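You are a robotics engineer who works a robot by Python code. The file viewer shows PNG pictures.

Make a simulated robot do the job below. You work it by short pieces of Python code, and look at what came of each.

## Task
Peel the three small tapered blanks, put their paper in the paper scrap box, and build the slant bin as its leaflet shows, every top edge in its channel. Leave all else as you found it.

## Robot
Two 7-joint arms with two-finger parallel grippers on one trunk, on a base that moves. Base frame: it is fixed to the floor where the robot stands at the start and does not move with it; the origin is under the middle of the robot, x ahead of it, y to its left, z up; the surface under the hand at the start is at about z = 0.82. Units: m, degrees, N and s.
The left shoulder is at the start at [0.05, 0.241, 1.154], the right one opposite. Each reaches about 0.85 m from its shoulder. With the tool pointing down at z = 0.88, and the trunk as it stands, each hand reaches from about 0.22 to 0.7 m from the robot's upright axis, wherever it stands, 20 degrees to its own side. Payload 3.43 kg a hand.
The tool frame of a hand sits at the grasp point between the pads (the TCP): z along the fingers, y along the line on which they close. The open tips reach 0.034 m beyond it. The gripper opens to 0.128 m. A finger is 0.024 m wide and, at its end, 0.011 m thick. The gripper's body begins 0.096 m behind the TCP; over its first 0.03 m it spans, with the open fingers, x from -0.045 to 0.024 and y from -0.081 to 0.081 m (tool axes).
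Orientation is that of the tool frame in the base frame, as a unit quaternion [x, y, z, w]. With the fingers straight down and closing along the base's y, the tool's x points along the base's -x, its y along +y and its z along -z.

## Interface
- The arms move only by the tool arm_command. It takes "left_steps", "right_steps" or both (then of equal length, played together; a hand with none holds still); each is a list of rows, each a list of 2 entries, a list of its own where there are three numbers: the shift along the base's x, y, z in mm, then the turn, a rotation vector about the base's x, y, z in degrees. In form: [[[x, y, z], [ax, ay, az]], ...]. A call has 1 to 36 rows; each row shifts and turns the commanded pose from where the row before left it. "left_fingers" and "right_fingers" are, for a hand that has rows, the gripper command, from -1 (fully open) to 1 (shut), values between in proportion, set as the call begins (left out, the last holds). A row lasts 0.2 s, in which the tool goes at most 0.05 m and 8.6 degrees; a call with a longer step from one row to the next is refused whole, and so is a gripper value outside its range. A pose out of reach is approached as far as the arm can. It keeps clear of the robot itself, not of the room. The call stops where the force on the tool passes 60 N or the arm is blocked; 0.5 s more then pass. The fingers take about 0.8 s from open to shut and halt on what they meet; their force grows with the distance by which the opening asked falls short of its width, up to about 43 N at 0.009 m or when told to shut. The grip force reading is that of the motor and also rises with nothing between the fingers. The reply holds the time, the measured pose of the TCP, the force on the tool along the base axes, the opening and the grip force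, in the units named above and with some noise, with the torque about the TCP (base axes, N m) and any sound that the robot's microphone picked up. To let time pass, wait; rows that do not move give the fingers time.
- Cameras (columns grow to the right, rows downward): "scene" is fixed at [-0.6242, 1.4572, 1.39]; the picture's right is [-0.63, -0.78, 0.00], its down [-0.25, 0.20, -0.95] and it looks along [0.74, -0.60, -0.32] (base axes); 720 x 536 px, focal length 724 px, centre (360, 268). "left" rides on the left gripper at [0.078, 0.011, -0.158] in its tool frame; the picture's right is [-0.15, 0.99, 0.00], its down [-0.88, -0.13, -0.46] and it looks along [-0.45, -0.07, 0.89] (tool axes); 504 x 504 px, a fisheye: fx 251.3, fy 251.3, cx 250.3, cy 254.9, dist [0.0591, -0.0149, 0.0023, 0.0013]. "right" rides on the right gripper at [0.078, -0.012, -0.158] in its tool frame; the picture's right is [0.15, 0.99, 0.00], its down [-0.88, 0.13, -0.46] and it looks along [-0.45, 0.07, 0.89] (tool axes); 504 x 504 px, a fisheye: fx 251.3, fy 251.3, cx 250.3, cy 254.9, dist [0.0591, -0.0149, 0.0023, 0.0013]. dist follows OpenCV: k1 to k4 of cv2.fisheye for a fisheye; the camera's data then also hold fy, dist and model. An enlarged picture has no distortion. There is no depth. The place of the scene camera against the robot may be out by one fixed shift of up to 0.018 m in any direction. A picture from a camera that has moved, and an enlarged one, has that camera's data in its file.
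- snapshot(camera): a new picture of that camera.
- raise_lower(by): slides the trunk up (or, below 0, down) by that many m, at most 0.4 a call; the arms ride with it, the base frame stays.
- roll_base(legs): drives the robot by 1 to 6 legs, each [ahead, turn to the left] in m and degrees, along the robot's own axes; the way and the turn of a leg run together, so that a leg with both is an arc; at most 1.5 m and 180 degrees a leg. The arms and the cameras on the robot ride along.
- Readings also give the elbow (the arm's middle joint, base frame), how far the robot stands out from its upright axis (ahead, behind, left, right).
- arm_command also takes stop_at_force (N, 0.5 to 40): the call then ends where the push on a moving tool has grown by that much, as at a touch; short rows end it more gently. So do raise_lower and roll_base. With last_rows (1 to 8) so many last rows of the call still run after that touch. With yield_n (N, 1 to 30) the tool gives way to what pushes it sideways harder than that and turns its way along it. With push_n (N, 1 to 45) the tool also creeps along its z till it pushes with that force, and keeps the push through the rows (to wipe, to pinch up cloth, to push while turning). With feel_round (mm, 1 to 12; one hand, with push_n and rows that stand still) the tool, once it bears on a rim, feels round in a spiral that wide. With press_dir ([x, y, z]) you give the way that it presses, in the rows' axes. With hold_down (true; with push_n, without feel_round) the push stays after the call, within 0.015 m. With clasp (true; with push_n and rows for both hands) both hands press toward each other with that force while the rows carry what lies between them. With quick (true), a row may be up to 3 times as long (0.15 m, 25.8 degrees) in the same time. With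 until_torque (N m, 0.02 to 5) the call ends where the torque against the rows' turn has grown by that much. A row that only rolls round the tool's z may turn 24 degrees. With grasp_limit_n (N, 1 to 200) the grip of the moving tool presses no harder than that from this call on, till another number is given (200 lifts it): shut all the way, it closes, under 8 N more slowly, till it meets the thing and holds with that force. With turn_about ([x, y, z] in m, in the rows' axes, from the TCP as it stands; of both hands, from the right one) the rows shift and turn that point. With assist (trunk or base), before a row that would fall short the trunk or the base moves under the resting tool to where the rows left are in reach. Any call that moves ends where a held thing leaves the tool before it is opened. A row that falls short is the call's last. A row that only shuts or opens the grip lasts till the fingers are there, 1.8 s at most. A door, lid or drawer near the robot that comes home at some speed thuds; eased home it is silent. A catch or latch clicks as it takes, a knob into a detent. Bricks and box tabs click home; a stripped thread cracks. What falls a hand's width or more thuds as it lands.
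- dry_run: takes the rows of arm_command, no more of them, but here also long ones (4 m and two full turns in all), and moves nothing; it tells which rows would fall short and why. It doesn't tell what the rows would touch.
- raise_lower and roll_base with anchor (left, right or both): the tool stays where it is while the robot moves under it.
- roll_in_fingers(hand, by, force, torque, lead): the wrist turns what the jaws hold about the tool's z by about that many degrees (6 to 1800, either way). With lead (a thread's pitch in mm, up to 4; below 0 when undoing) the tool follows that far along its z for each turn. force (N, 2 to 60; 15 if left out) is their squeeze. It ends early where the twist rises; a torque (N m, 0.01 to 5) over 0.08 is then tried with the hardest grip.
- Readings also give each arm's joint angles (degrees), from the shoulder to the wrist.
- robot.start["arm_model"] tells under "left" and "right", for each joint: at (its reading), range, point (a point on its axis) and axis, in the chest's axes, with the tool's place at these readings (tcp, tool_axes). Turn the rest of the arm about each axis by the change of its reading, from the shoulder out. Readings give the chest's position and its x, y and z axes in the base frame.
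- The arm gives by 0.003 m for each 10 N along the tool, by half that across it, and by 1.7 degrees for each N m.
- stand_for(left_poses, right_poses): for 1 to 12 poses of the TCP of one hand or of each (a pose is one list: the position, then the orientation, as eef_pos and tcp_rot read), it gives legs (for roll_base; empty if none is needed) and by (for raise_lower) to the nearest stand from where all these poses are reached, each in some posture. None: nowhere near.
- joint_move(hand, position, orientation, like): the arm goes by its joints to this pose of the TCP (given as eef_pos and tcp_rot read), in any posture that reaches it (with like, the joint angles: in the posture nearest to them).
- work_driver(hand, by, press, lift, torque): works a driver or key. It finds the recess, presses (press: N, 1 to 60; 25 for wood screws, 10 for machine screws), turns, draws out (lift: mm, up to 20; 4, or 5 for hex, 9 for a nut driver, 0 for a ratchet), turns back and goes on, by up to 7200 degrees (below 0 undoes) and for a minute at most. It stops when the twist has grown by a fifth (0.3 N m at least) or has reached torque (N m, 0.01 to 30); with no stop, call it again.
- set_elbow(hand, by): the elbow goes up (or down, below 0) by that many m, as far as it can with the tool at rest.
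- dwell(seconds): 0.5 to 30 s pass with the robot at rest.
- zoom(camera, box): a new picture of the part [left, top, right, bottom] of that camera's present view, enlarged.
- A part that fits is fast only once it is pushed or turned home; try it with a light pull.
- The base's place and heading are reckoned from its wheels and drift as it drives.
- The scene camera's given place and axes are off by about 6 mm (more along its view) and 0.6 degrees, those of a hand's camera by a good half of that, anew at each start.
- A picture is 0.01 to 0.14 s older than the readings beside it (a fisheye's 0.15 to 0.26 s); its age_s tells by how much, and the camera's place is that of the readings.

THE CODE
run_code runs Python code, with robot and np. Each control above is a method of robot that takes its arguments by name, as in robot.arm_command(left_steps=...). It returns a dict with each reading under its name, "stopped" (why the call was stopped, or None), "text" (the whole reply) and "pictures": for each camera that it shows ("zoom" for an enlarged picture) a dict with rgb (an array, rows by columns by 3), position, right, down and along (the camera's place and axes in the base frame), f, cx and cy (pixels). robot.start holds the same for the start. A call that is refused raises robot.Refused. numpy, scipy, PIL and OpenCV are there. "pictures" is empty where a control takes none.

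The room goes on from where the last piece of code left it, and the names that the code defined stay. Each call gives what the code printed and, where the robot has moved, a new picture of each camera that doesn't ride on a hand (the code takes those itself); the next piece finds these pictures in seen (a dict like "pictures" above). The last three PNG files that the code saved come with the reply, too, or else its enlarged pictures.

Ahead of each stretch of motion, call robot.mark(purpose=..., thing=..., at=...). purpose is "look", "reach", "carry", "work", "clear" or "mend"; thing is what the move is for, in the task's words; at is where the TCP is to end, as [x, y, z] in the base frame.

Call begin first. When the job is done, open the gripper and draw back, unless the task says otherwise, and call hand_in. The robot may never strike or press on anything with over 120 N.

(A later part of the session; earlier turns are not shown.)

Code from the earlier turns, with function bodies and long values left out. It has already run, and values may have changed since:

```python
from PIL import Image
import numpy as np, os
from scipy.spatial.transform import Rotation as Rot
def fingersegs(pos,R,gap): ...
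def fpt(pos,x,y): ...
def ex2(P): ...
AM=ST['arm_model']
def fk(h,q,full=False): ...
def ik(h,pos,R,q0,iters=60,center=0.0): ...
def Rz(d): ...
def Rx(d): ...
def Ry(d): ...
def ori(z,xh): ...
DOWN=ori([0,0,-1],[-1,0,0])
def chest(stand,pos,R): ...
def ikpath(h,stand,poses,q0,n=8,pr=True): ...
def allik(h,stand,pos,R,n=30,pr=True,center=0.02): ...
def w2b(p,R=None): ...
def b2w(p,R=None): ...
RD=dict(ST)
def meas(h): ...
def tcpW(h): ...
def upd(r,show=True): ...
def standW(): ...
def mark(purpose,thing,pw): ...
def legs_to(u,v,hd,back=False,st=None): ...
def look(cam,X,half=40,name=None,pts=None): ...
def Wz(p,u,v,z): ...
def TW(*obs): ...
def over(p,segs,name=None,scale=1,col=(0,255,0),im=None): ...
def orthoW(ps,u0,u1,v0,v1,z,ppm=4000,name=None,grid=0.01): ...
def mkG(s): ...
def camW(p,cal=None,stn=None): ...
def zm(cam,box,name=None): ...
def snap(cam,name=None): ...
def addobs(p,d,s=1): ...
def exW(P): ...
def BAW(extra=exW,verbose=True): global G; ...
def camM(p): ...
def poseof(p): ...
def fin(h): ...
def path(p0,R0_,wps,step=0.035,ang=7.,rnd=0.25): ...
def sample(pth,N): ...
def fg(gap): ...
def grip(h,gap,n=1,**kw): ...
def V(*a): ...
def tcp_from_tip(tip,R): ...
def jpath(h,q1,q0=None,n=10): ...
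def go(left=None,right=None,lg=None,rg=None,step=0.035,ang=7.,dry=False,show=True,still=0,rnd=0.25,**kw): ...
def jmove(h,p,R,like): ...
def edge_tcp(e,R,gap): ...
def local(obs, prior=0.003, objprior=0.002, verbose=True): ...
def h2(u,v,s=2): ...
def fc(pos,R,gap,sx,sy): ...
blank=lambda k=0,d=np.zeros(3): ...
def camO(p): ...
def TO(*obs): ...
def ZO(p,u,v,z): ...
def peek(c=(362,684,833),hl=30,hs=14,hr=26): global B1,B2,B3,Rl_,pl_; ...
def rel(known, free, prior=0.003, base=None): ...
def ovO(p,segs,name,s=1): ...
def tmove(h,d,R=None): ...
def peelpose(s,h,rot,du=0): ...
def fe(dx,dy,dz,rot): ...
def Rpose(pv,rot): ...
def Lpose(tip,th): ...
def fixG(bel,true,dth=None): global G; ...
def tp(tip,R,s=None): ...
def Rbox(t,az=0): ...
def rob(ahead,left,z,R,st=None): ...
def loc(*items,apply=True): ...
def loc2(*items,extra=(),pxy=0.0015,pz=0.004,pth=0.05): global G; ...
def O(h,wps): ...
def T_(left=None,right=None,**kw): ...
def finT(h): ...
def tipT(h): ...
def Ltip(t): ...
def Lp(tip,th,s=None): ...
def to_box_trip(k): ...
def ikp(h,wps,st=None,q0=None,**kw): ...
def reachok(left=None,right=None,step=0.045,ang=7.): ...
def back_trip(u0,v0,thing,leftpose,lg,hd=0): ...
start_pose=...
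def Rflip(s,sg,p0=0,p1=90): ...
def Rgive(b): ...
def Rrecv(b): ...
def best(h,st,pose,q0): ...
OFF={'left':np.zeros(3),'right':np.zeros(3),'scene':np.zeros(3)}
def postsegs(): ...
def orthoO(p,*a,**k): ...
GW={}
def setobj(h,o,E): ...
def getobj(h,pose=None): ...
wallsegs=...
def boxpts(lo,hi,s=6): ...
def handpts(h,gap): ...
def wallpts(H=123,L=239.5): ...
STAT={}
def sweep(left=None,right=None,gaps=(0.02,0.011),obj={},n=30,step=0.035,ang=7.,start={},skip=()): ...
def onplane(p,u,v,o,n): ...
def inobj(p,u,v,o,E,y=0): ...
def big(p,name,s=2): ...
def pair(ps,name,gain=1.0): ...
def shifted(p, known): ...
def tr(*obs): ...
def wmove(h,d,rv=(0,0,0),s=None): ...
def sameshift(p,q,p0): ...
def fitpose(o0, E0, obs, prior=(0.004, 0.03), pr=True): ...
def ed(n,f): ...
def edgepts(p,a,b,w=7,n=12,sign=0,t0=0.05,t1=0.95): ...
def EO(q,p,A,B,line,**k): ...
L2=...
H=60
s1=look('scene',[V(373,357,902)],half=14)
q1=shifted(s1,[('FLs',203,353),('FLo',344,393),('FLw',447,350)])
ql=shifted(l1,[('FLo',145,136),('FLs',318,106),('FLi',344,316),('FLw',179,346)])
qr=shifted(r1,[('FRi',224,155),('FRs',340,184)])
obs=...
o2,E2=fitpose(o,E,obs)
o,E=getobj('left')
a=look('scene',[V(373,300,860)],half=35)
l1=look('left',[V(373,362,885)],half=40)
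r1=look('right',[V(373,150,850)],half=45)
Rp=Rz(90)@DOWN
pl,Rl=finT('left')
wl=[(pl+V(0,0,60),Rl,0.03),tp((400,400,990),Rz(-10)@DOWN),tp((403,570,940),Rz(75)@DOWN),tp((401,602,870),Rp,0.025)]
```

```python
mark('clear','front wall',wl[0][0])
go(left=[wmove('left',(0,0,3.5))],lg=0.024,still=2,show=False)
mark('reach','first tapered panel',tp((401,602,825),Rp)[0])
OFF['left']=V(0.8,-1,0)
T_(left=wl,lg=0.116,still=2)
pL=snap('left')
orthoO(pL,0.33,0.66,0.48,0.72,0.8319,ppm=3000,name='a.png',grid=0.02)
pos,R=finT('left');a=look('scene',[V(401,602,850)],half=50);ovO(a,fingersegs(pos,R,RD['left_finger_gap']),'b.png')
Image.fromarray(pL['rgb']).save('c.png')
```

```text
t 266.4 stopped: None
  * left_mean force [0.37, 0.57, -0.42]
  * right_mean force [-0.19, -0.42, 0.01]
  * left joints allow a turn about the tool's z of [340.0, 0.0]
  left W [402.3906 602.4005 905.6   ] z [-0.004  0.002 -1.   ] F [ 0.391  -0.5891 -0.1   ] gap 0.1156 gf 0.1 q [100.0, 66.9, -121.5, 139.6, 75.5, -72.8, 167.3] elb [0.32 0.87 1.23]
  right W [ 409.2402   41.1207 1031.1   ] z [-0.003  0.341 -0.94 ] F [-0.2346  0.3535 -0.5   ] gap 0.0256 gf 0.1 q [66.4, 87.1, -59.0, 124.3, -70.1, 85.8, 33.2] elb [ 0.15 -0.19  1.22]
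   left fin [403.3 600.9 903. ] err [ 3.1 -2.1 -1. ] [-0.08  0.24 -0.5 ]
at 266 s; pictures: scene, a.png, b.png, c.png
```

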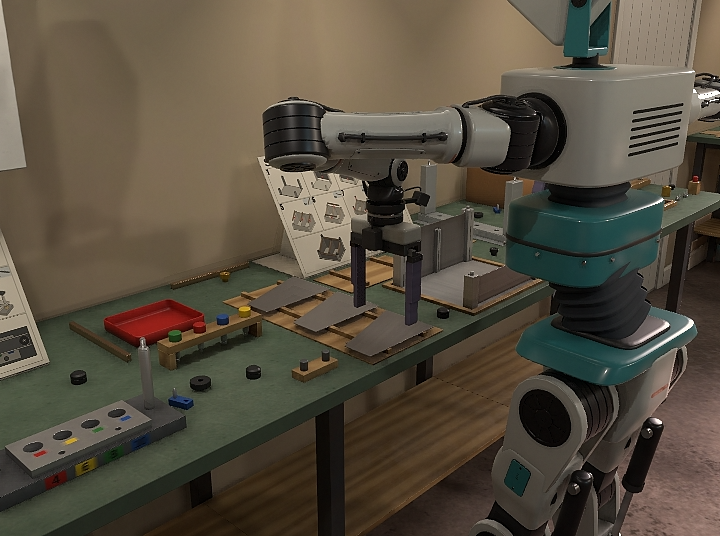

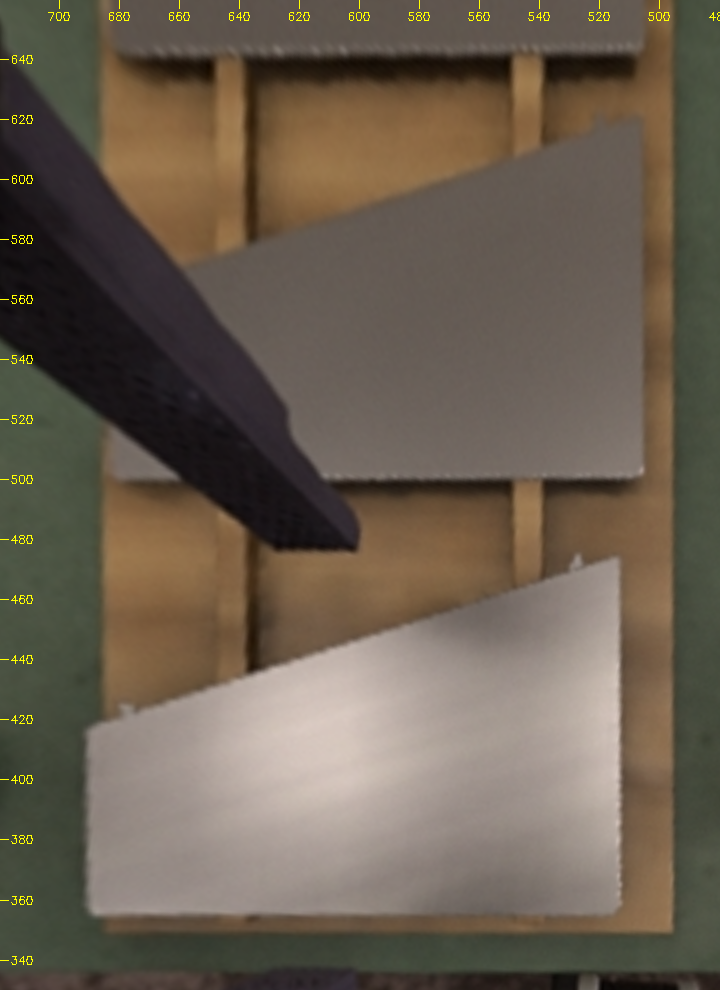

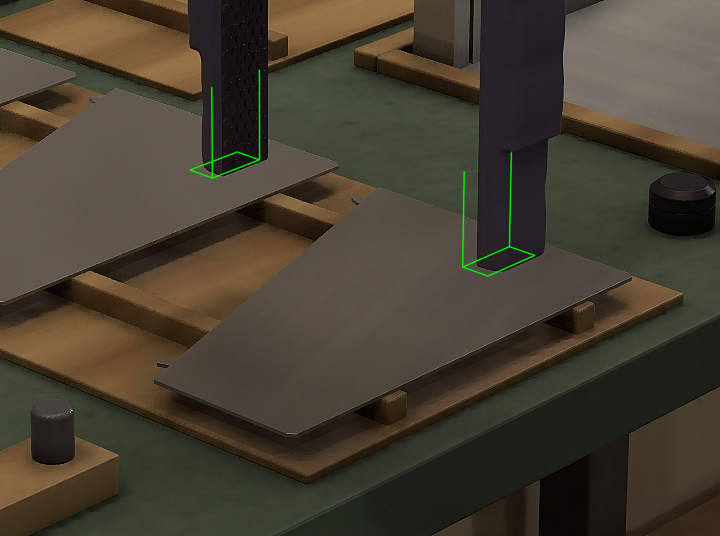

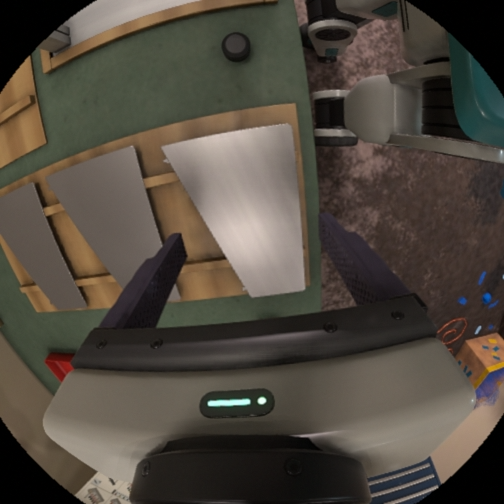

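```python
OFF['left']=OFF['left']+V(-2.7,-2.3,1)
print(tipT('left')*1000)
w=[wmove('left',(-1.4,3.4,-28)),wmove('left',(-1.4,3.4,-44.5),s=0.006)]
if reachok(left=w):
    go(left=w,step=0.02,stop_at_force=6,still=1,lg=0.112)
    pL=snap('left');print(tipT('left')*1000)
    orthoO(pL,0.33,0.50,0.48,0.72,0.8319,ppm=3500,name='a.png',grid=0.02)
    pos,R=finT('left');a=look('scene',[V(401,602,835)],half=40);ovO(a,fingersegs(pos,R,RD['left_finger_gap']),'b.png')
```

```text
[401.2426 597.5586 869.9977]
every row is in reach
t 268.7 stopped: None
  * left joints allow a turn about the tool's z of [340.0, 0.0]
  left W [401.961  603.3035 860.7   ] z [-0.004  0.002 -1.   ] F [0.2555 0.2544 0.3   ] gap 0.1117 gf 0.1 q [90.7, 65.7, -121.5, 136.1, 67.2, -69.1, 168.1] elb [0.33 0.87 1.21]
  right W [ 409.3383   41.1009 1031.    ] z [-0.003  0.341 -0.94 ] F [ 0.3921 -0.0792 -0.2   ] gap 0.0256 gf 0.2 q [66.6, 87.1, -59.1, 124.3, -70.0, 85.9, 33.3] elb [ 0.15 -0.18  1.22]
   left fin [402.5 601.7 860. ] err [ 3.7 -4.7  0.5] [ 0.04  0.25 -0.36]
[400.4728 598.3977 826.9519]
at 269 s; pictures: scene, a.png, b.png
```

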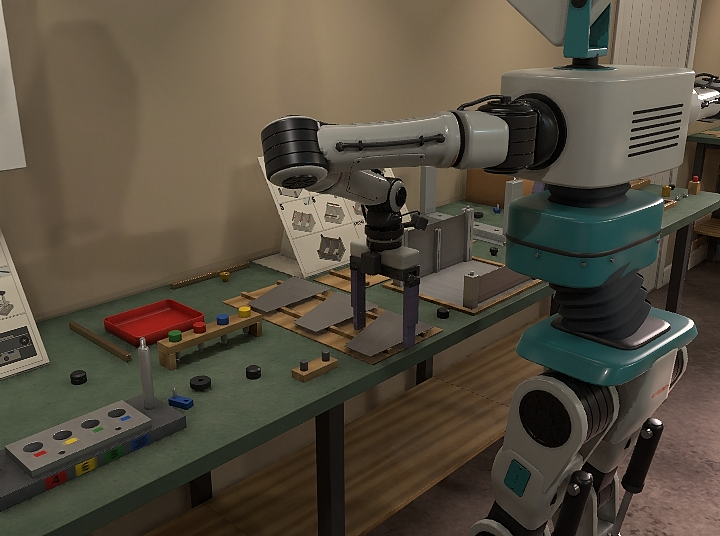

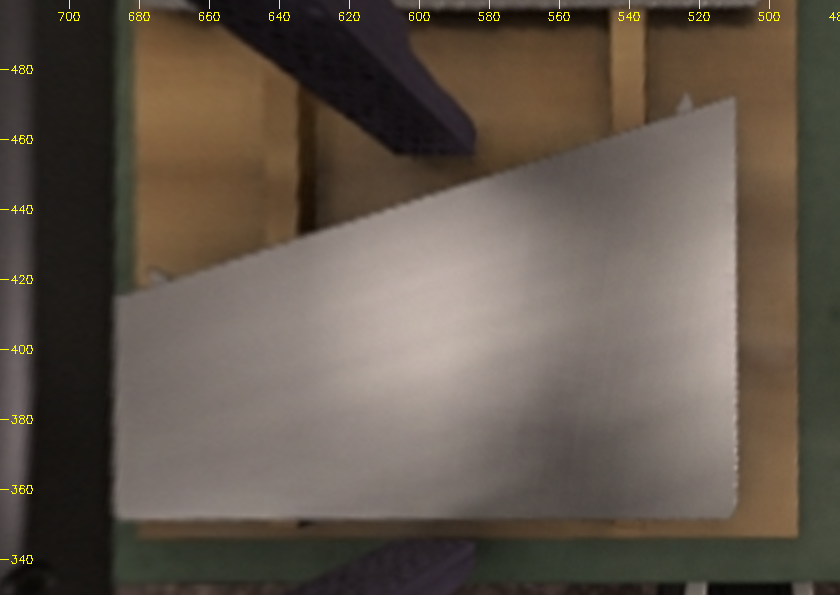

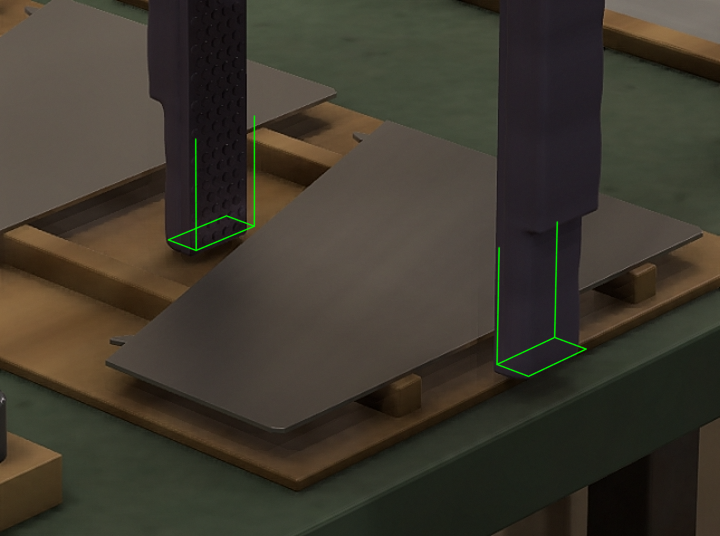

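```python
go(left=[wmove('left',(0,0.7,-1.0))],lg=0,still=4)
pL=snap('left')
orthoO(pL,0.33,0.50,0.48,0.72,0.8319,ppm=3500,name='a.png',grid=0.02)
# panel frame: origin = bottom corner of the wide end, ex toward narrow end, ez toward the top edge, ey = ez x ex
Ep=np.array([[0,1,0],[0,0,1],[1,0,0]],float).T;print(np.linalg.det(Ep))
setobj('left',V(352.3,509.5,831.15),Ep);print(GW['left'])
PLn,PW,PN=178.3,120.3,62.0
def panelsegs(o,E): return [o+np.array([[0,0,0],[PLn,0,0],[PLn,0,PN],[0,0,PW],[0,0,0]])/1000@E.T]
def panelpts():
    P=boxpts((0,-.75,0),(PLn,.75,PW+5),5);return P[P[:,2]<=(PW+5+(PN-PW)*P[:,0]*1000/PLn)/1000+1e-6]
if 0.088<RD['left_finger_gap']<0.1:
    mark('carry','first tapered panel',tp((450,440,1030),Rx(-55)@DOWN)[0])
    go(left=[wmove('left',(0,0,12),s=0.008),wmove('left',(6,-4,50))],step=0.025,still=1)
    a=look('scene',[V(401,602,870)],half=50);ovO(a,panelsegs(*getobj('left')),'b.png')
```

```text
t 270.0 stopped: None
  * left_mean force [-0.01, 0.02, 0.6]
  * right_mean force [0.13, -0.23, 0.09]
  * left joints allow a turn about the tool's z of [340.0, 0.0]
  left W [401.1205 604.6976 859.1   ] z [-0.005  0.003 -1.   ] F [-0.7643  0.2565  0.1   ] gap 0.0942 gf 42.4 q [90.5, 65.8, -121.4, 136.0, 67.1, -69.0, 168.3] elb [0.33 0.87 1.21]
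  right W [ 409.3383   41.1009 1031.    ] z [-0.003  0.341 -0.94 ] F [ 0.2169  0.5683 -0.1   ] gap 0.0256 gf 0.1 q [66.6, 87.1, -59.1, 124.3, -70.0, 85.9, 33.3] elb [ 0.15 -0.18  1.22]
   left fin [401.7 603.1 859.2] err [-0.8  0.7  0.3] [-0.1   0.01  0.39]
1.0
(array([0.0902, 0.0474, 0.0294]), array([[-1.    ,  0.001 ,  0.0005],
       [-0.0005,  0.0046, -1.    ],
       [-0.001 , -1.    , -0.0046]]))
t 271.4 stopped: None
  * left joints allow a turn about the tool's z of [340.0, 0.0]
  left W [406.3875 600.4705 909.    ] z [-0.007  0.002 -1.   ] F [ 0.3316 -0.8832 -1.7   ] gap 0.0942 gf 42.7 q [96.6, 67.5, -115.8, 139.0, 76.9, -75.5, 166.5] elb [0.32 0.87 1.23]
  right W [ 409.3581   41.1989 1030.9   ] z [-0.003  0.341 -0.94 ] F [-0.7247  0.4525  0.1   ] gap 0.0256 gf 0.0 q [66.6, 87.1, -59.1, 124.3, -70.0, 85.9, 33.3] elb [ 0.15 -0.18  1.22]
   left fin [408.9 599.5 908.9] err [ 0.3  1.1 -0.1] [-0.04  0.09  0.31]
at 271 s; pictures: scene, a.png, b.png
```

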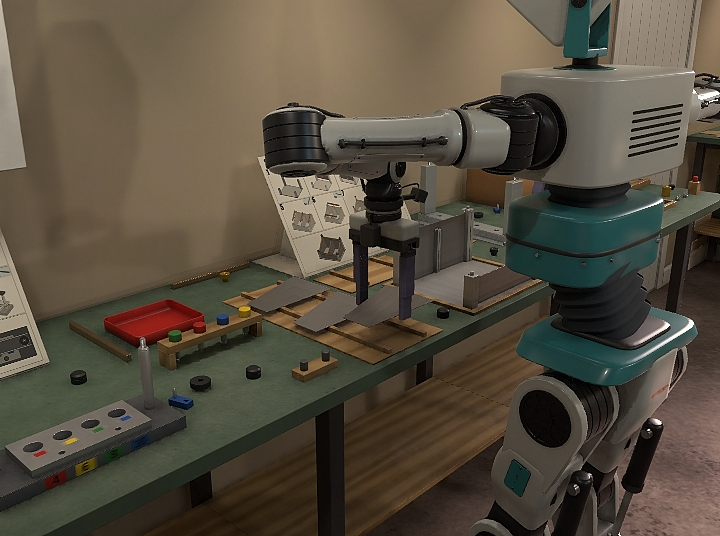

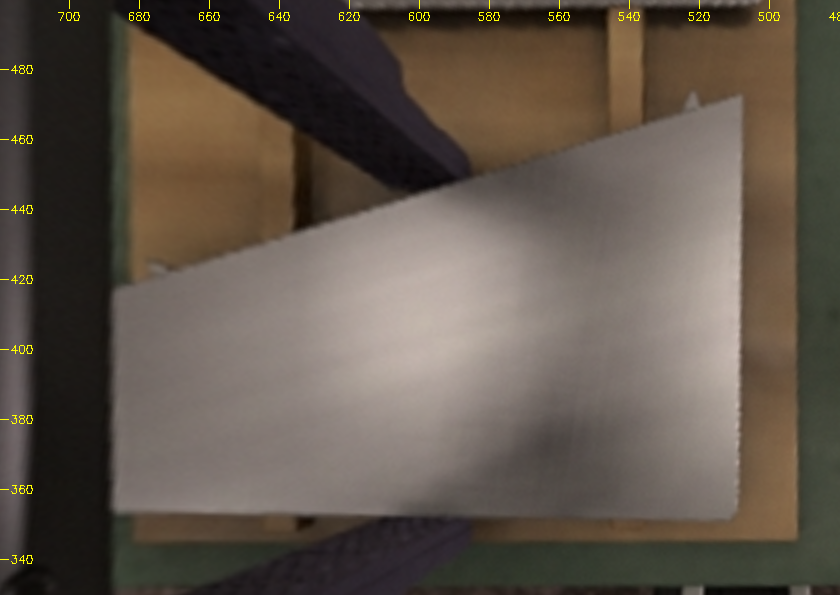

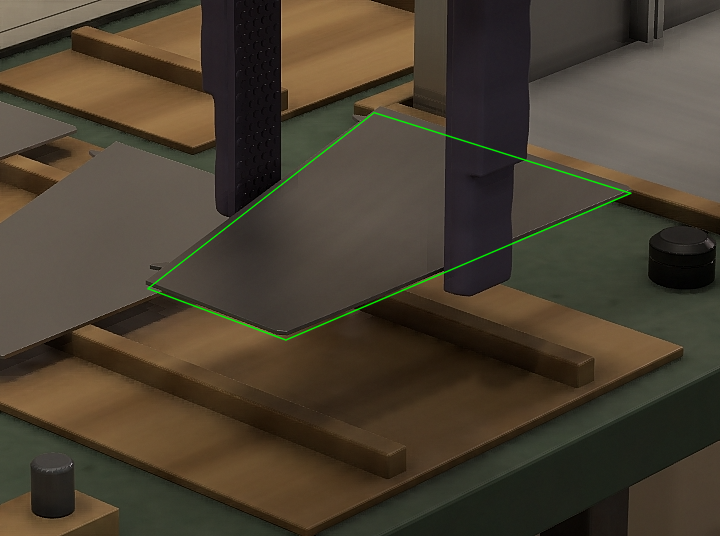

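```python
GW['left']=(np.array([0.0912,0.0478,0.0282]),Rz(-0.5)@np.array([[-1.,0,0],[0,0,-1],[0,-1,0]]))
Rgp=Rx(-55)@DOWN;Rrp=Rx(35)@Rz(180)@DOWN
def htop(x): return PW+(PN-PW)*x/PLn
wl=[tp((430,565,935),Rz(65)@DOWN),tp((455,495,1000),Rx(-25)@Rz(28)@DOWN),tp((460,440,1030),Rgp)]
o,E=getobj('left',wl[-1]);print(o*1000,E)
def pg(o,E,d,x=58): return (o+E@V(x,0,htop(x)+d))*1000
wr=[tp((410,200,1090),Rx(28)@Rz(180)@DOWN),tp(pg(o,E,85),Rrp),tp(pg(o,E,30),Rrp)]
print(pg(o,E,30))
ikp('left',wl);ikp('right',wr+[tp(pg(o,E,-25),Rrp)])
sweep(wl,wr,gaps=(0.094,0.026),obj={'left':panelpts()})
reachok(O('left',wl),O('right',wr))
```

```text
[368.8    472.168  994.1713] [[ 1.      0.      0.0087]
 [ 0.005   0.8192 -0.5736]
 [-0.0071  0.5736  0.8191]]
[ 427.9439  397.1304 1101.3362]
left [ 69.  60. -70. 136.  84. -98. 143.] err 0.000 elbow [0.35 0.85 1.16] wrist [0.43 0.56 1.2 ]
left [ 62.  64. -52. 131.  98. -84.  96.] err 0.000 elbow [0.33 0.87 1.16] wrist [0.45 0.61 1.24]
left [ 42.  73. -44. 129. 116. -54.  44.] err 0.000 elbow [0.27 0.89 1.15] wrist [0.46 0.66 1.18]
right [ 79.  64. -53. 129. -63.  89.  64.] err 0.000 elbow [ 0.26 -0.16  1.2 ] wrist [0.41 0.07 1.33]
right [ 90.  34. -59. 120. -71.  82.  86.] err 0.000 elbow [ 0.39 -0.05  1.23] wrist [0.43 0.21 1.37]
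right [ 86.  30. -65. 122. -79.  77.  89.] err 0.000 elbow [ 0.4  -0.03  1.21] wrist [0.43 0.24 1.32]
right [ 82.  26. -71. 121. -88.  72.  91.] err 0.000 elbow [ 0.41 -0.01  1.19] wrist [0.43 0.27 1.28]
{('left', 'table'): (57, 0), ('left_obj', 'table'): (61, 0), ('left_obj', 'right'): (25, 29), ('left', 'right'): (18, 29)}
every row is in reach
at 271 s; pictures: scene
```

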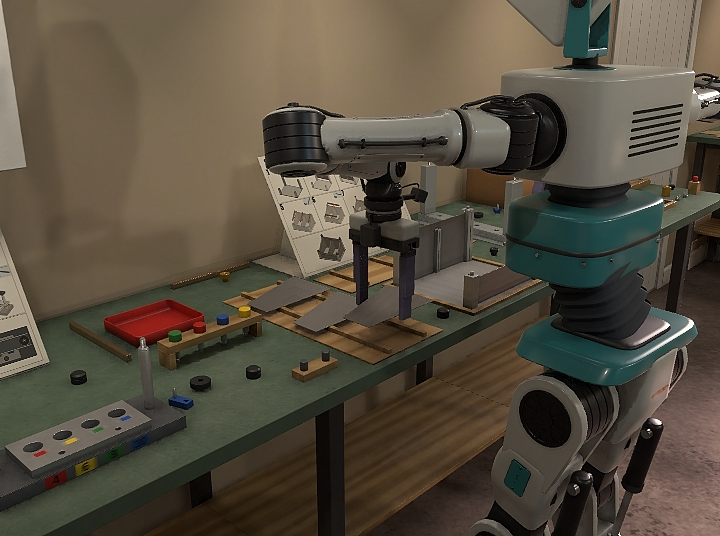

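```python
def pg(o,E,d,x=55): return (o+E@V(x,0,htop(x)+d))*1000
OFF['left']=V(0,-1,0);OFF['right']=V(-1.5,-2,2)
wr=[tp((410,200,1090),Rx(28)@Rz(180)@DOWN),tp(pg(o,E,85),Rrp),tp(pg(o,E,30),Rrp)]
mark('carry','first tapered panel',wl[-1][0])
T_(left=wl,right=wr,still=2,ang=6,step=0.03)
o,E=getobj('left');pos,R=finT('right');fs=fingersegs(pos,R,RD['right_finger_gap'])
X=pg(o,E,0)/1000
b=look('right',[X,pos+0.034*R[:,2]],half=70);c=look('left',[X,pos+0.034*R[:,2]],half=70);a=look('scene',[X],half=60)
ovO(a,panelsegs(o,E)+fs,'a.png')
ia=over(b,[np.asarray(x)-OFF['right'] for x in panelsegs(o,E)+fs]);ib=over(c,[np.asarray(x)-OFF['left'] for x in panelsegs(o,E)+fs])
Image.fromarray(np.concatenate([ia,ib],1)).save('c.png');pair([b,c],'b.png',1.4)
print('grip point in right tool',(R.T@(X-pos)*1000).round(1),(R.T@E).round(3))
```

```text
t 275.9 stopped: None
  * left_mean force [0.16, 0.34, -1.8]
  * right_mean force [0.16, 0.03, -0.22]
  * left joints allow a turn about the tool's z of [210.0, -140.0]
  * right joints allow a turn about the tool's z of [170.0, -260.0]
  left W [ 459.2341  470.7308 1050.6   ] z [ 0.007 -0.823 -0.569] F [-0.2544  0.2555 -1.9   ] gap 0.094 gf 41.9 q [87.4, 78.0, -95.5, 129.2, 127.5, -42.6, 34.5] elb [0.27 0.9  1.22]
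  right W [ 426.0274  381.1333 1131.2   ] z [ 0.003  0.571 -0.821] F [0.5307 0.6069 0.3   ] gap 0.0256 gf 0.1 q [87.2, 30.4, -66.1, 121.9, -79.3, 75.3, 88.8] elb [ 0.4  -0.03  1.22]
   left fin [ 457.7  467.6 1049. ] err [-2.3 -1.3 -0.5] [-0.36  0.09  0.31]
   right fin [ 428.6  380.1 1129.9] err [2.2 1.  1.9] [-0.01 -0.15 -0.07]
grip point in right tool [-4.5  3.1 64.3] [[ 1.    -0.003  0.016]
 [-0.003 -1.    -0.006]
 [ 0.016  0.006 -1.   ]]
at 276 s; pictures: scene, a.png, c.png, b.png
```

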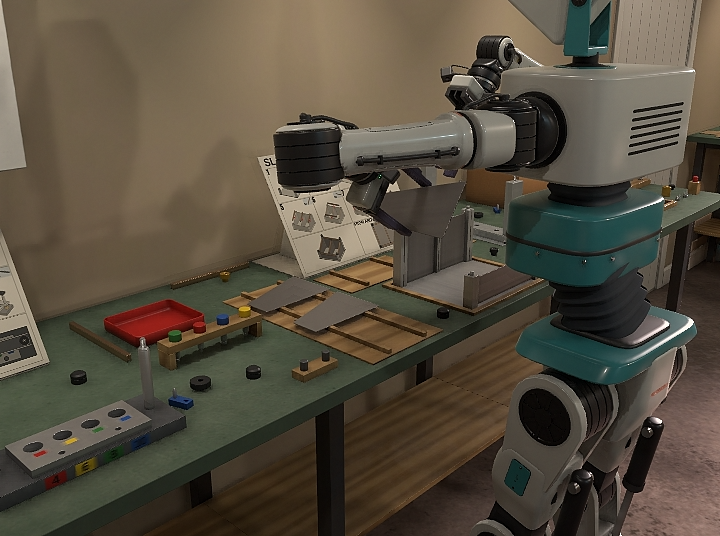

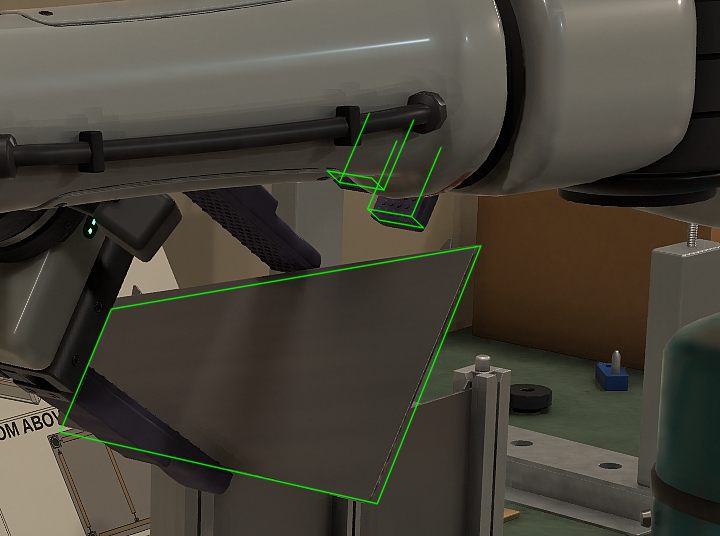

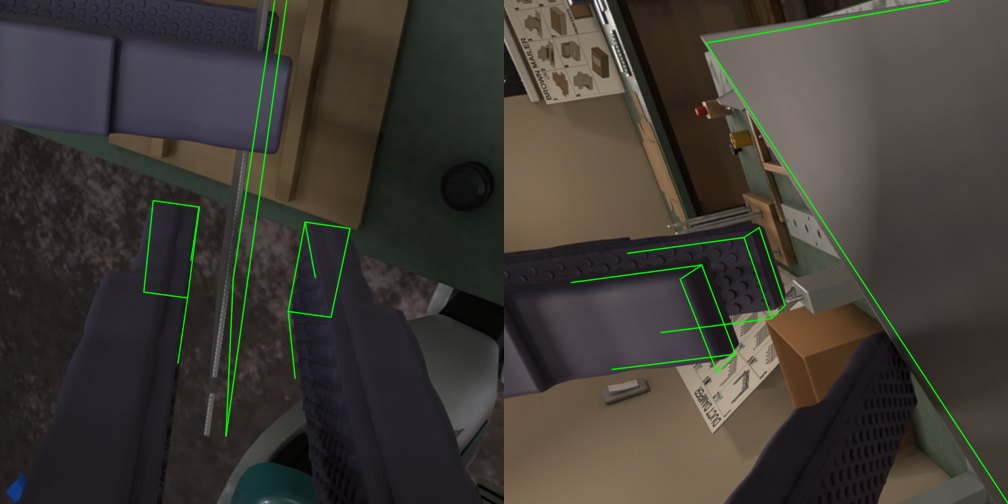

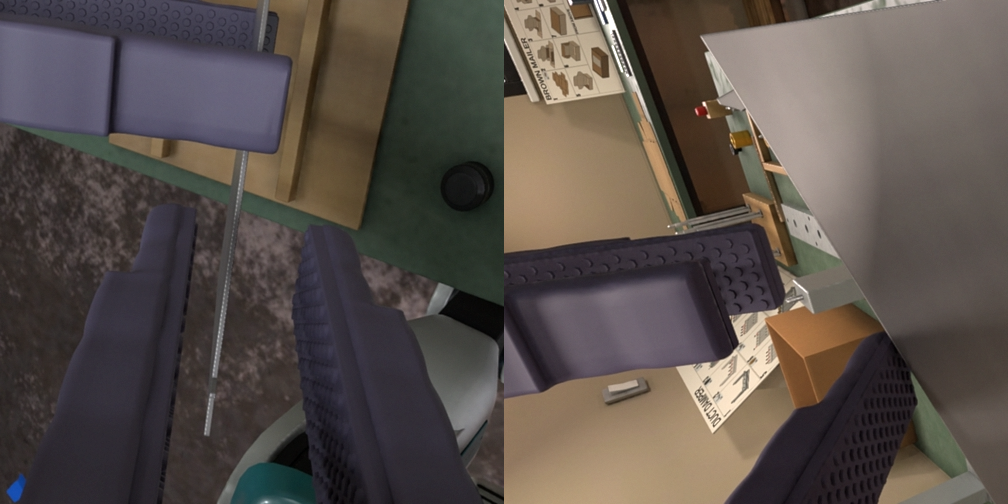

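```python
nt=E@np.array([(PW-PN)/PLn,0,1.]);nt/=np.linalg.norm(nt);Xt=o+E@V(0,0,PW)
for uv in ((266,0),(245,160),(207,435)):
    print(uv,(R.T@(onplane(b,*uv,Xt,nt)-pos)*1000).round(1))
print('bottom edge',[(R.T@(onplane(b,*uv,o,E[:,2])-pos)*1000).round(1) for uv in ((257,0),(236,160))])
print('panel corner',inobj(c,197,35,o,E,1.5),inobj(c,385,335,o,E,0.5))
print('far pad tip corners',inobj(c,248,229,o,E,-12),inobj(c,276,313,o,E,-12))
print('near finger outer tip corners',inobj(c,183,270,o,E,23),inobj(c,221,362,o,E,23))
print('model far pad',[(E.T@(fc(pos,R,0.0256,sx,1)-o)*1000).round(1) for sx in (-1,1)])
print('left finger side in right tool',[(R.T@(onplane(b,*uv,o+E@V(0,0,106),E[:,2])-pos)*1000).round(1) for uv in ((275,153),(110,135),(292,58))])
```

```text
(266, 0) [55.1 -2.4 84.9]
(245, 160) [14.7 -2.1 71. ]
(207, 435) [-59.7  -2.2  45.4]
bottom edge [array([ 47. ,  -2.6, 167.5]), array([-11.7,  -1.8, 166.6])]
panel corner [ -1.6   1.5 120.1] [77.5  0.5 97. ]
far pad tip corners [ 45.6 -12.  130.4] [ 70.5 -12.  130.8]
near finger outer tip corners [ 46.3  23.  132.4] [ 70.3  23.  132.2]
model far pad [array([ 47.5, -10.6, 132.5]), array([ 70.5, -10.6, 132.9])]
left finger side in right tool [array([20.4,  5. , 61. ]), array([ 18.8, -38.3,  61.3]), array([44.7,  5.4, 61.4])]
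at 276 s; pictures: none, as the robot has not moved
```

```python
Rt=np.c_[E[:,0],-E[:,1],-E[:,2]];dR=Rt@R.T
dR=Rot.from_rotvec(Rot.from_matrix(dR).as_rotvec()@R[:,1]*R[:,1]).as_matrix()
p0,Rc=start_pose('right');tgt=(p0+Rc@V(-2.0,-2.2,55),dR@Rc)
mark('reach','first tapered panel',tgt[0])
go(right=[(p0+Rc@V(-2.0,-2.2,20),dR@Rc),tgt],step=0.016,still=1,stop_at_force=5,rg=0.022)
pos,R=finT('right')
b=look('right',[X,pos+0.034*R[:,2]],half=70);c=look('left',[X,pos+0.034*R[:,2]],half=70);pair([b,c],'b.png',1.4)
print('grip point in right tool',(R.T@(X-pos)*1000).round(1),(R.T@E).round(3))
```

```text
t 278.6 stopped: None
  * right joints allow a turn about the tool's z of [80.0, -260.0]
  left W [ 459.1757  470.9467 1050.4   ] z [ 0.006 -0.822 -0.569] F [ 0.3139  0.0386 -2.3   ] gap 0.094 gf 42.9 q [87.4, 78.0, -95.5, 129.2, 127.5, -42.7, 34.6] elb [0.27 0.9  1.22]
  right W [ 426.2319  414.4531 1084.9   ] z [-0.014  0.572 -0.82 ] F [-0.7862 -0.8613  0.6   ] gap 0.0215 gf 0.0 q [83.3, 25.1, -71.9, 120.5, -87.2, 71.2, 90.5] elb [ 0.41 -0.01  1.19]
   right fin [ 427.4  416.9 1085. ] err [3.  4.5 0.8] [-0.04  0.01  0.  ]
grip point in right tool [-3.   7.5  6.5] [[ 1.    -0.003 -0.003]
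 [-0.004 -1.    -0.006]
 [-0.003  0.006 -1.   ]]
at 279 s; pictures: scene, b.png
```

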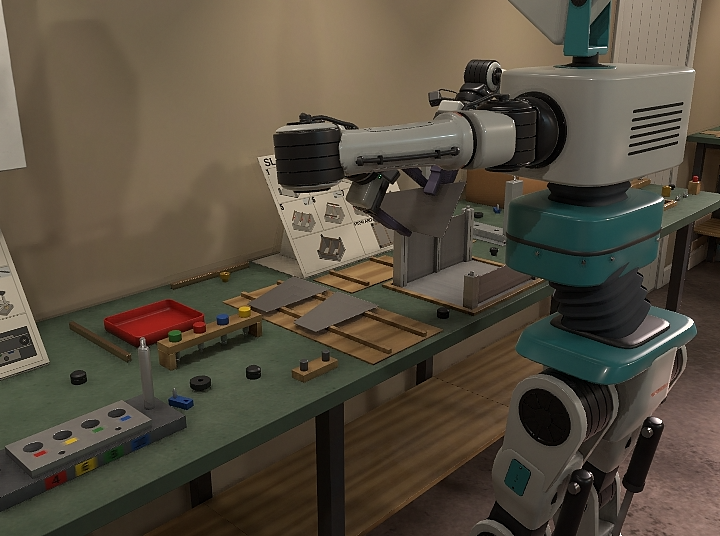

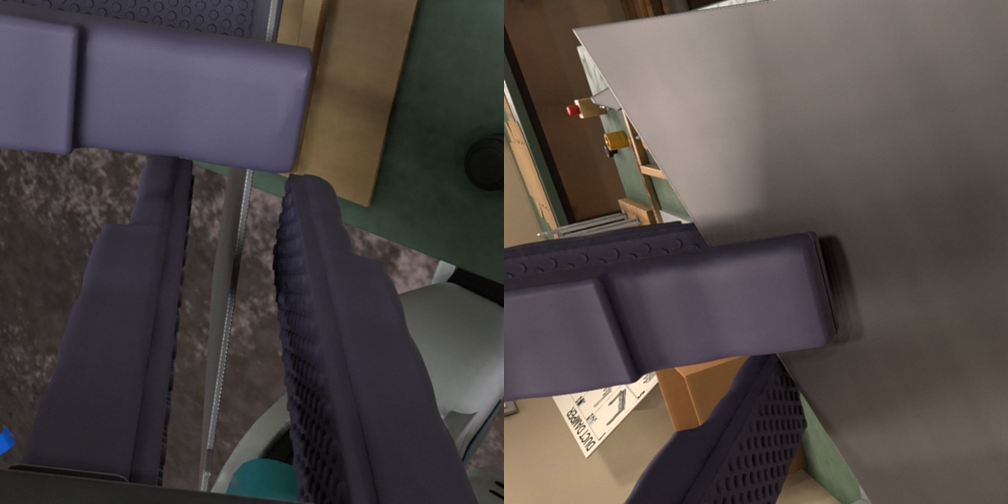

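```python
ys=[(R.T@(onplane(b,*uv,Xt,nt)-pos)*1000).round(1) for uv in ((249,172),(210,450))];print(ys)
print('near finger outer tip corners',inobj(c,302,236,o,E,21),inobj(c,321,346,o,E,21),'corner',inobj(c,69,29,o,E,1.5))
dy=float(np.mean([y[1] for y in ys]))
go(right=[tmove('right',(0,np.clip(dy,-3,3)*0.8,0))],rg=0,still=4)
```

```text
[array([17.7,  0.8, 13.3]), array([-41.4,   0.9,  -5.9])]
near finger outer tip corners [44.9 21.  76.7] [70.2 21.  78.5] corner [ -1.6   1.5 119.9]
t 280.2 stopped: None
  * left_mean force [-0.08, -0.82, -0.74]
  * right_mean force [-0.02, 0.82, 0.22]
  * right joints allow a turn about the tool's z of [80.0, -260.0]
  left W [ 458.6064  470.6536 1050.    ] z [ 0.007 -0.82  -0.573] F [-0.1595 -1.294  -0.8   ] gap 0.094 gf 42.2 q [87.5, 77.9, -95.5, 129.2, 127.2, -42.8, 35.0] elb [0.27 0.9  1.22]
  right W [ 426.3685  414.1194 1085.    ] z [-0.014  0.569 -0.822] F [-0.6455  0.8446  0.    ] gap 0.0007 gf 42.9 q [83.4, 25.0, -72.0, 120.4, -87.1, 71.5, 90.6] elb [ 0.41 -0.    1.2 ]
   right fin [ 427.5  415.1 1084.1] err [3.  3.3 0.3] [-0.3  -0.15 -0.11]
at 280 s; pictures: scene
```

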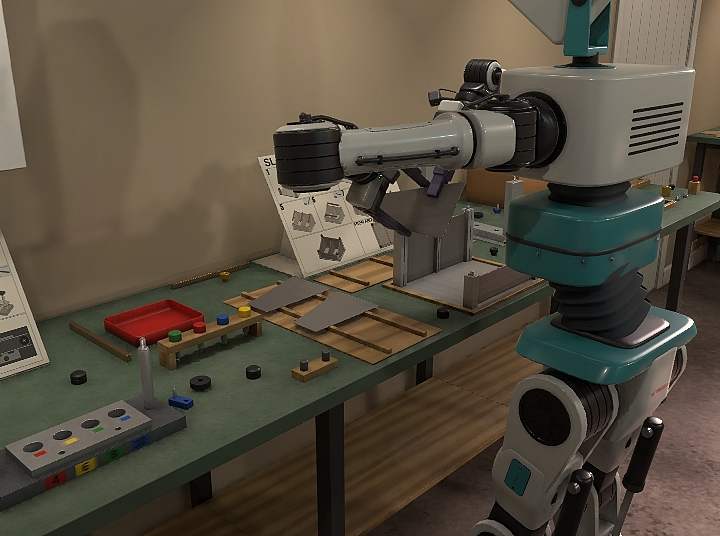

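```python
GW['right']=(np.array([-0.059,0,0.1103]),np.array([[1.,0,0],[0,-1,0],[0,0,-1]]))
pl,Rl=finT('left')
wl0=[(pl-0.035*Rl[:,2],Rl,0.02)]
wl2=[tp((500,540,1030),Rx(-30)@Rz(30)@DOWN),tp((540,585,940),Rz(80)@DOWN),tp((544.3,592,870),Rp,0.025)]
wr2=[tp((435,350,1080),Rx(15)@Rz(-165)@DOWN),tp((465,240,1085),Rz(-100)@DOWN),tp((495,135,1075),Rz(-20)@DOWN),tp((498.5,112.6,1046),DOWN,0.02)]
ikp('left',wl0+wl2);ikp('right',wr2+[tp((498.5,112.6,899),DOWN)])
sweep(wl2,wr2,gaps=(0.116,0.0015),obj={'right':panelpts()},start={'left':wl0[0][:2]})
```

```text
left [ 89.  83. -93. 128. 132. -49.  32.] err 0.000 elbow [0.25 0.91 1.22] wrist [0.46 0.69 1.21]
left [100.  74. -94. 119. 116. -71.  77.] err 0.000 elbow [0.29 0.89 1.24] wrist [0.5  0.67 1.26]
left [ 100.   55. -105.  112.   93.  -82.  140.] err 0.000 elbow [0.38 0.83 1.25] wrist [0.54 0.58 1.21]
left [  92.   54. -109.  109.   86.  -74.  150.] err 0.000 elbow [0.38 0.83 1.23] wrist [0.54 0.59 1.14]
right [ 95.  25. -72. 116. -77.  91.  75.] err 0.000 elbow [ 0.41 -0.01  1.25] wrist [0.44 0.28 1.34]
right [107.  33. -84. 112. -71.  98.  -3.] err 0.000 elbow [ 0.38 -0.04  1.3 ] wrist [0.46 0.24 1.35]
right [ 109.   49.  -91.  110.  -73.   98. -101.] err 0.000 elbow [ 0.33 -0.11  1.3 ] wrist [0.49 0.13 1.34]
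right [ 104.   53.  -90.  112.  -78.   97. -124.] err 0.000 elbow [ 0.32 -0.12  1.27] wrist [0.5  0.11 1.32]
right [  85.   53.  -94.  113.  -96.   84. -123.] err 0.000 elbow [ 0.32 -0.13  1.2 ] wrist [0.5  0.11 1.17]
{('left', 'right'): (8, 0), ('left', 'right_obj'): (27, 0), ('right_obj', 'BL'): (60, 4), ('right_obj', 'back'): (24, 29), ('right_obj', 'BR'): (10, 29), ('left', 'table'): (51, 29), ('right_obj', 'FR'): (70, 29)}
at 280 s; pictures: none, as the robot has not moved
```

```python
mark('clear','first tapered panel',wl0[0][0])
grip('left',0.116,1)
T_(left=wl0,show=False)
mark('carry','first tapered panel',tp((498.5,112.6,899),DOWN)[0])
OFF['left']=V(-1.5,-2.5,1);OFF['right']=V(-1.5,-2.5,2.5)
T_(left=wl2,right=wr2,still=2,ang=6.5)
o,E=getobj('right');print(o*1000,E)
a=look('scene',[V(480,112,1000)],half=62);ovO(a,panelsegs(o,E)+postsegs(),'a.png')
pR=snap('right');ovO(pR,panelsegs(o,E)+postsegs(),'c.png',2)
s2=look('scene',[V(558,112,962)],half=14);r1=look('right',[V(378,112,900),V(380,112,970)],half=28)
pair([s2,r1],'b.png',1.3)
```

```text
t 281.0 stopped: None
  * left_mean force [-0.08, -0.15, -0.05]
  * right_mean force [0.25, 0.25, 0.05]
  * left joints allow a turn about the tool's z of [210.0, -140.0]
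  left W [ 458.7242  470.7318 1050.1   ] z [ 0.007 -0.82  -0.573] F [-0.0594 -0.2941  0.    ] gap 0.116 gf 0.1 q [87.5, 77.9, -95.5, 129.2, 127.2, -42.8, 35.0] elb [0.27 0.9  1.22]
  right W [ 426.2506  414.0412 1084.8   ] z [-0.014  0.571 -0.821] F [0.1376 0.1762 0.7   ] gap 0.0007 gf 42.6 q [83.3, 25.1, -71.9, 120.5, -87.1, 71.3, 90.5] elb [ 0.41 -0.01  1.2 ]
t 288.8 stopped: None
  * left_mean force [-0.3, 0.08, 0.01]
  * right_mean force [0.23, 0.01, -2.22]
  * left joints allow a turn about the tool's z of [320.0, -20.0]
  * right joints allow a turn about the tool's z of [300.0, -50.0]
  left W [543.9347 596.0353 902.1   ] z [ 0.003 -0.003 -1.   ] F [-0.7633  0.7664  0.2   ] gap 0.116 gf 0.0 q [90.2, 54.8, -105.9, 109.4, 84.7, -74.9, 149.5] elb [0.38 0.84 1.22]
  right W [ 502.1006  118.4583 1080.6   ] z [ 0.002 -0.004 -1.   ] F [ 0.3326 -0.3733 -1.9   ] gap 0.0007 gf 42.5 q [96.3, 51.2, -80.1, 111.1, -81.0, 102.4, -122.6] elb [ 0.33 -0.12  1.25]
   left fin [544.4 595.8 903. ] err [-1.4  1.3 -0. ] [-0.2  -0.08  0.28]
   right fin [ 500.7  116.2 1077.7] err [0.7 1.1 0.2] [-0.2  -0.03 -0.12]
[558.2073 113.2443 969.9703] [[-1.     -0.0021 -0.0005]
 [ 0.0021 -1.      0.0035]
 [-0.0005  0.0035  1.    ]]
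at 289 s; pictures: scene, a.png, c.png, b.png
```

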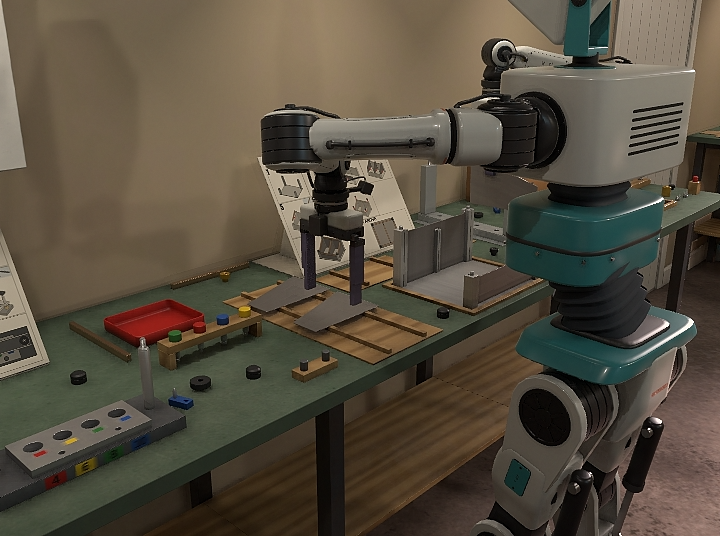

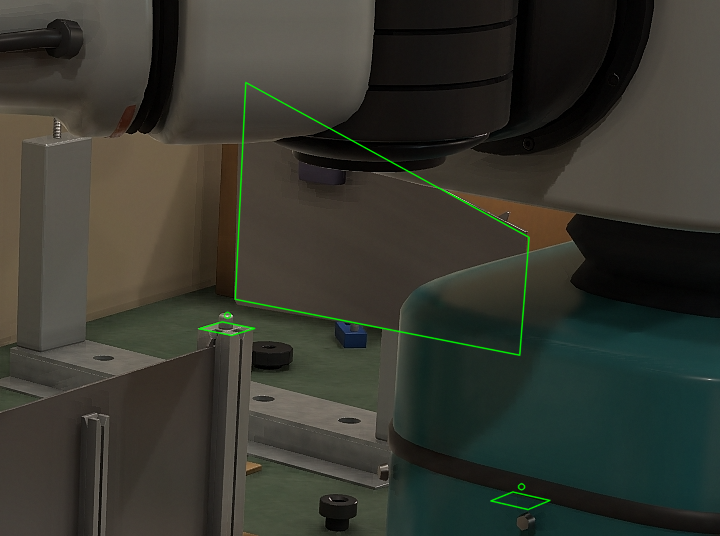

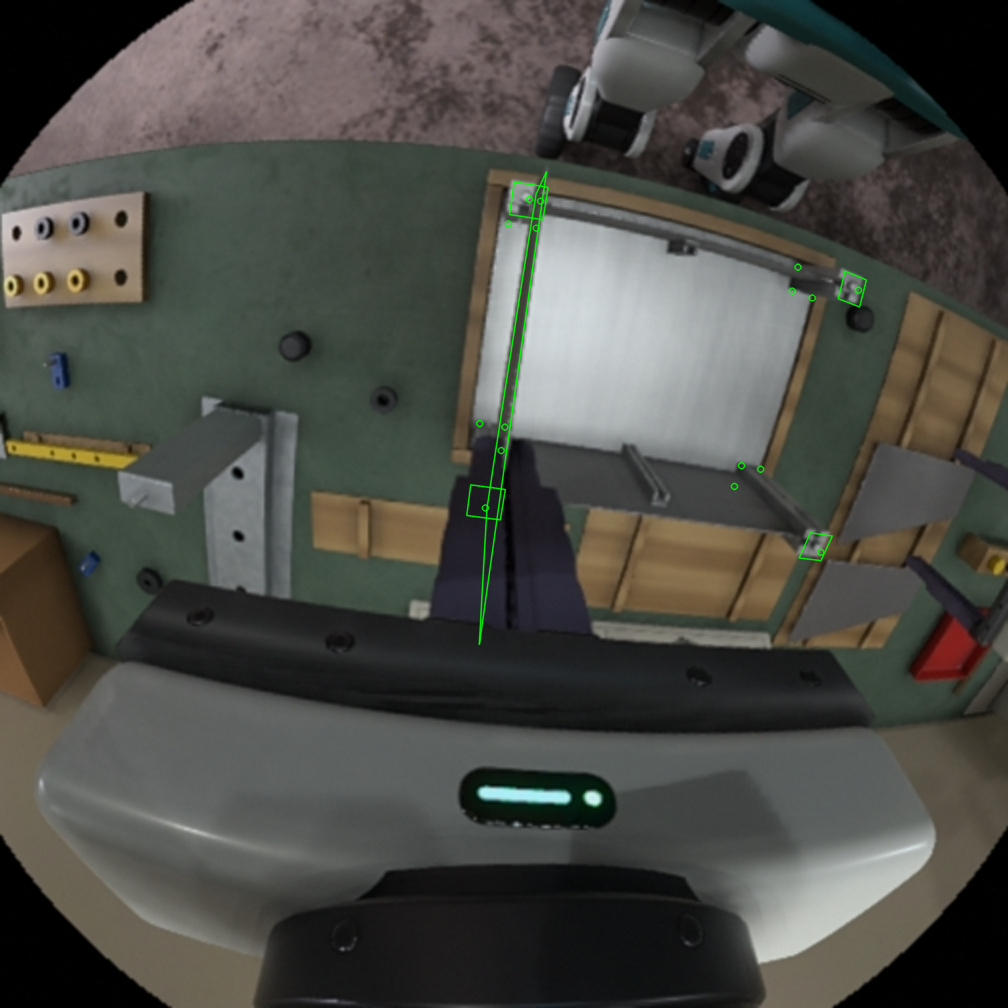

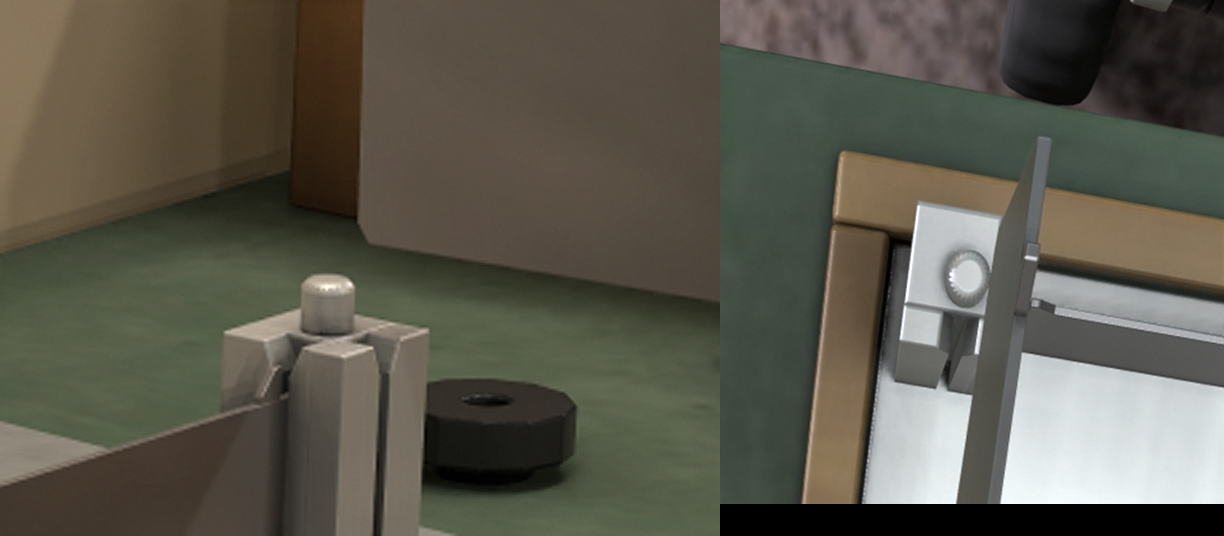

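```python
r2=look('right',[V(373,362,892)],half=16);r3=look('right',[V(563,362,952)],half=16);r4=look('right',[V(500,112,970),V(500,112,830)],half=30)
pair([r2,r3],'a.png',1.3);s4=look('scene',[V(385,112,1030)],half=14);pair([r4,s4],'b.png',1.5)
```

```text
at 289 s; pictures: a.png, b.png
```

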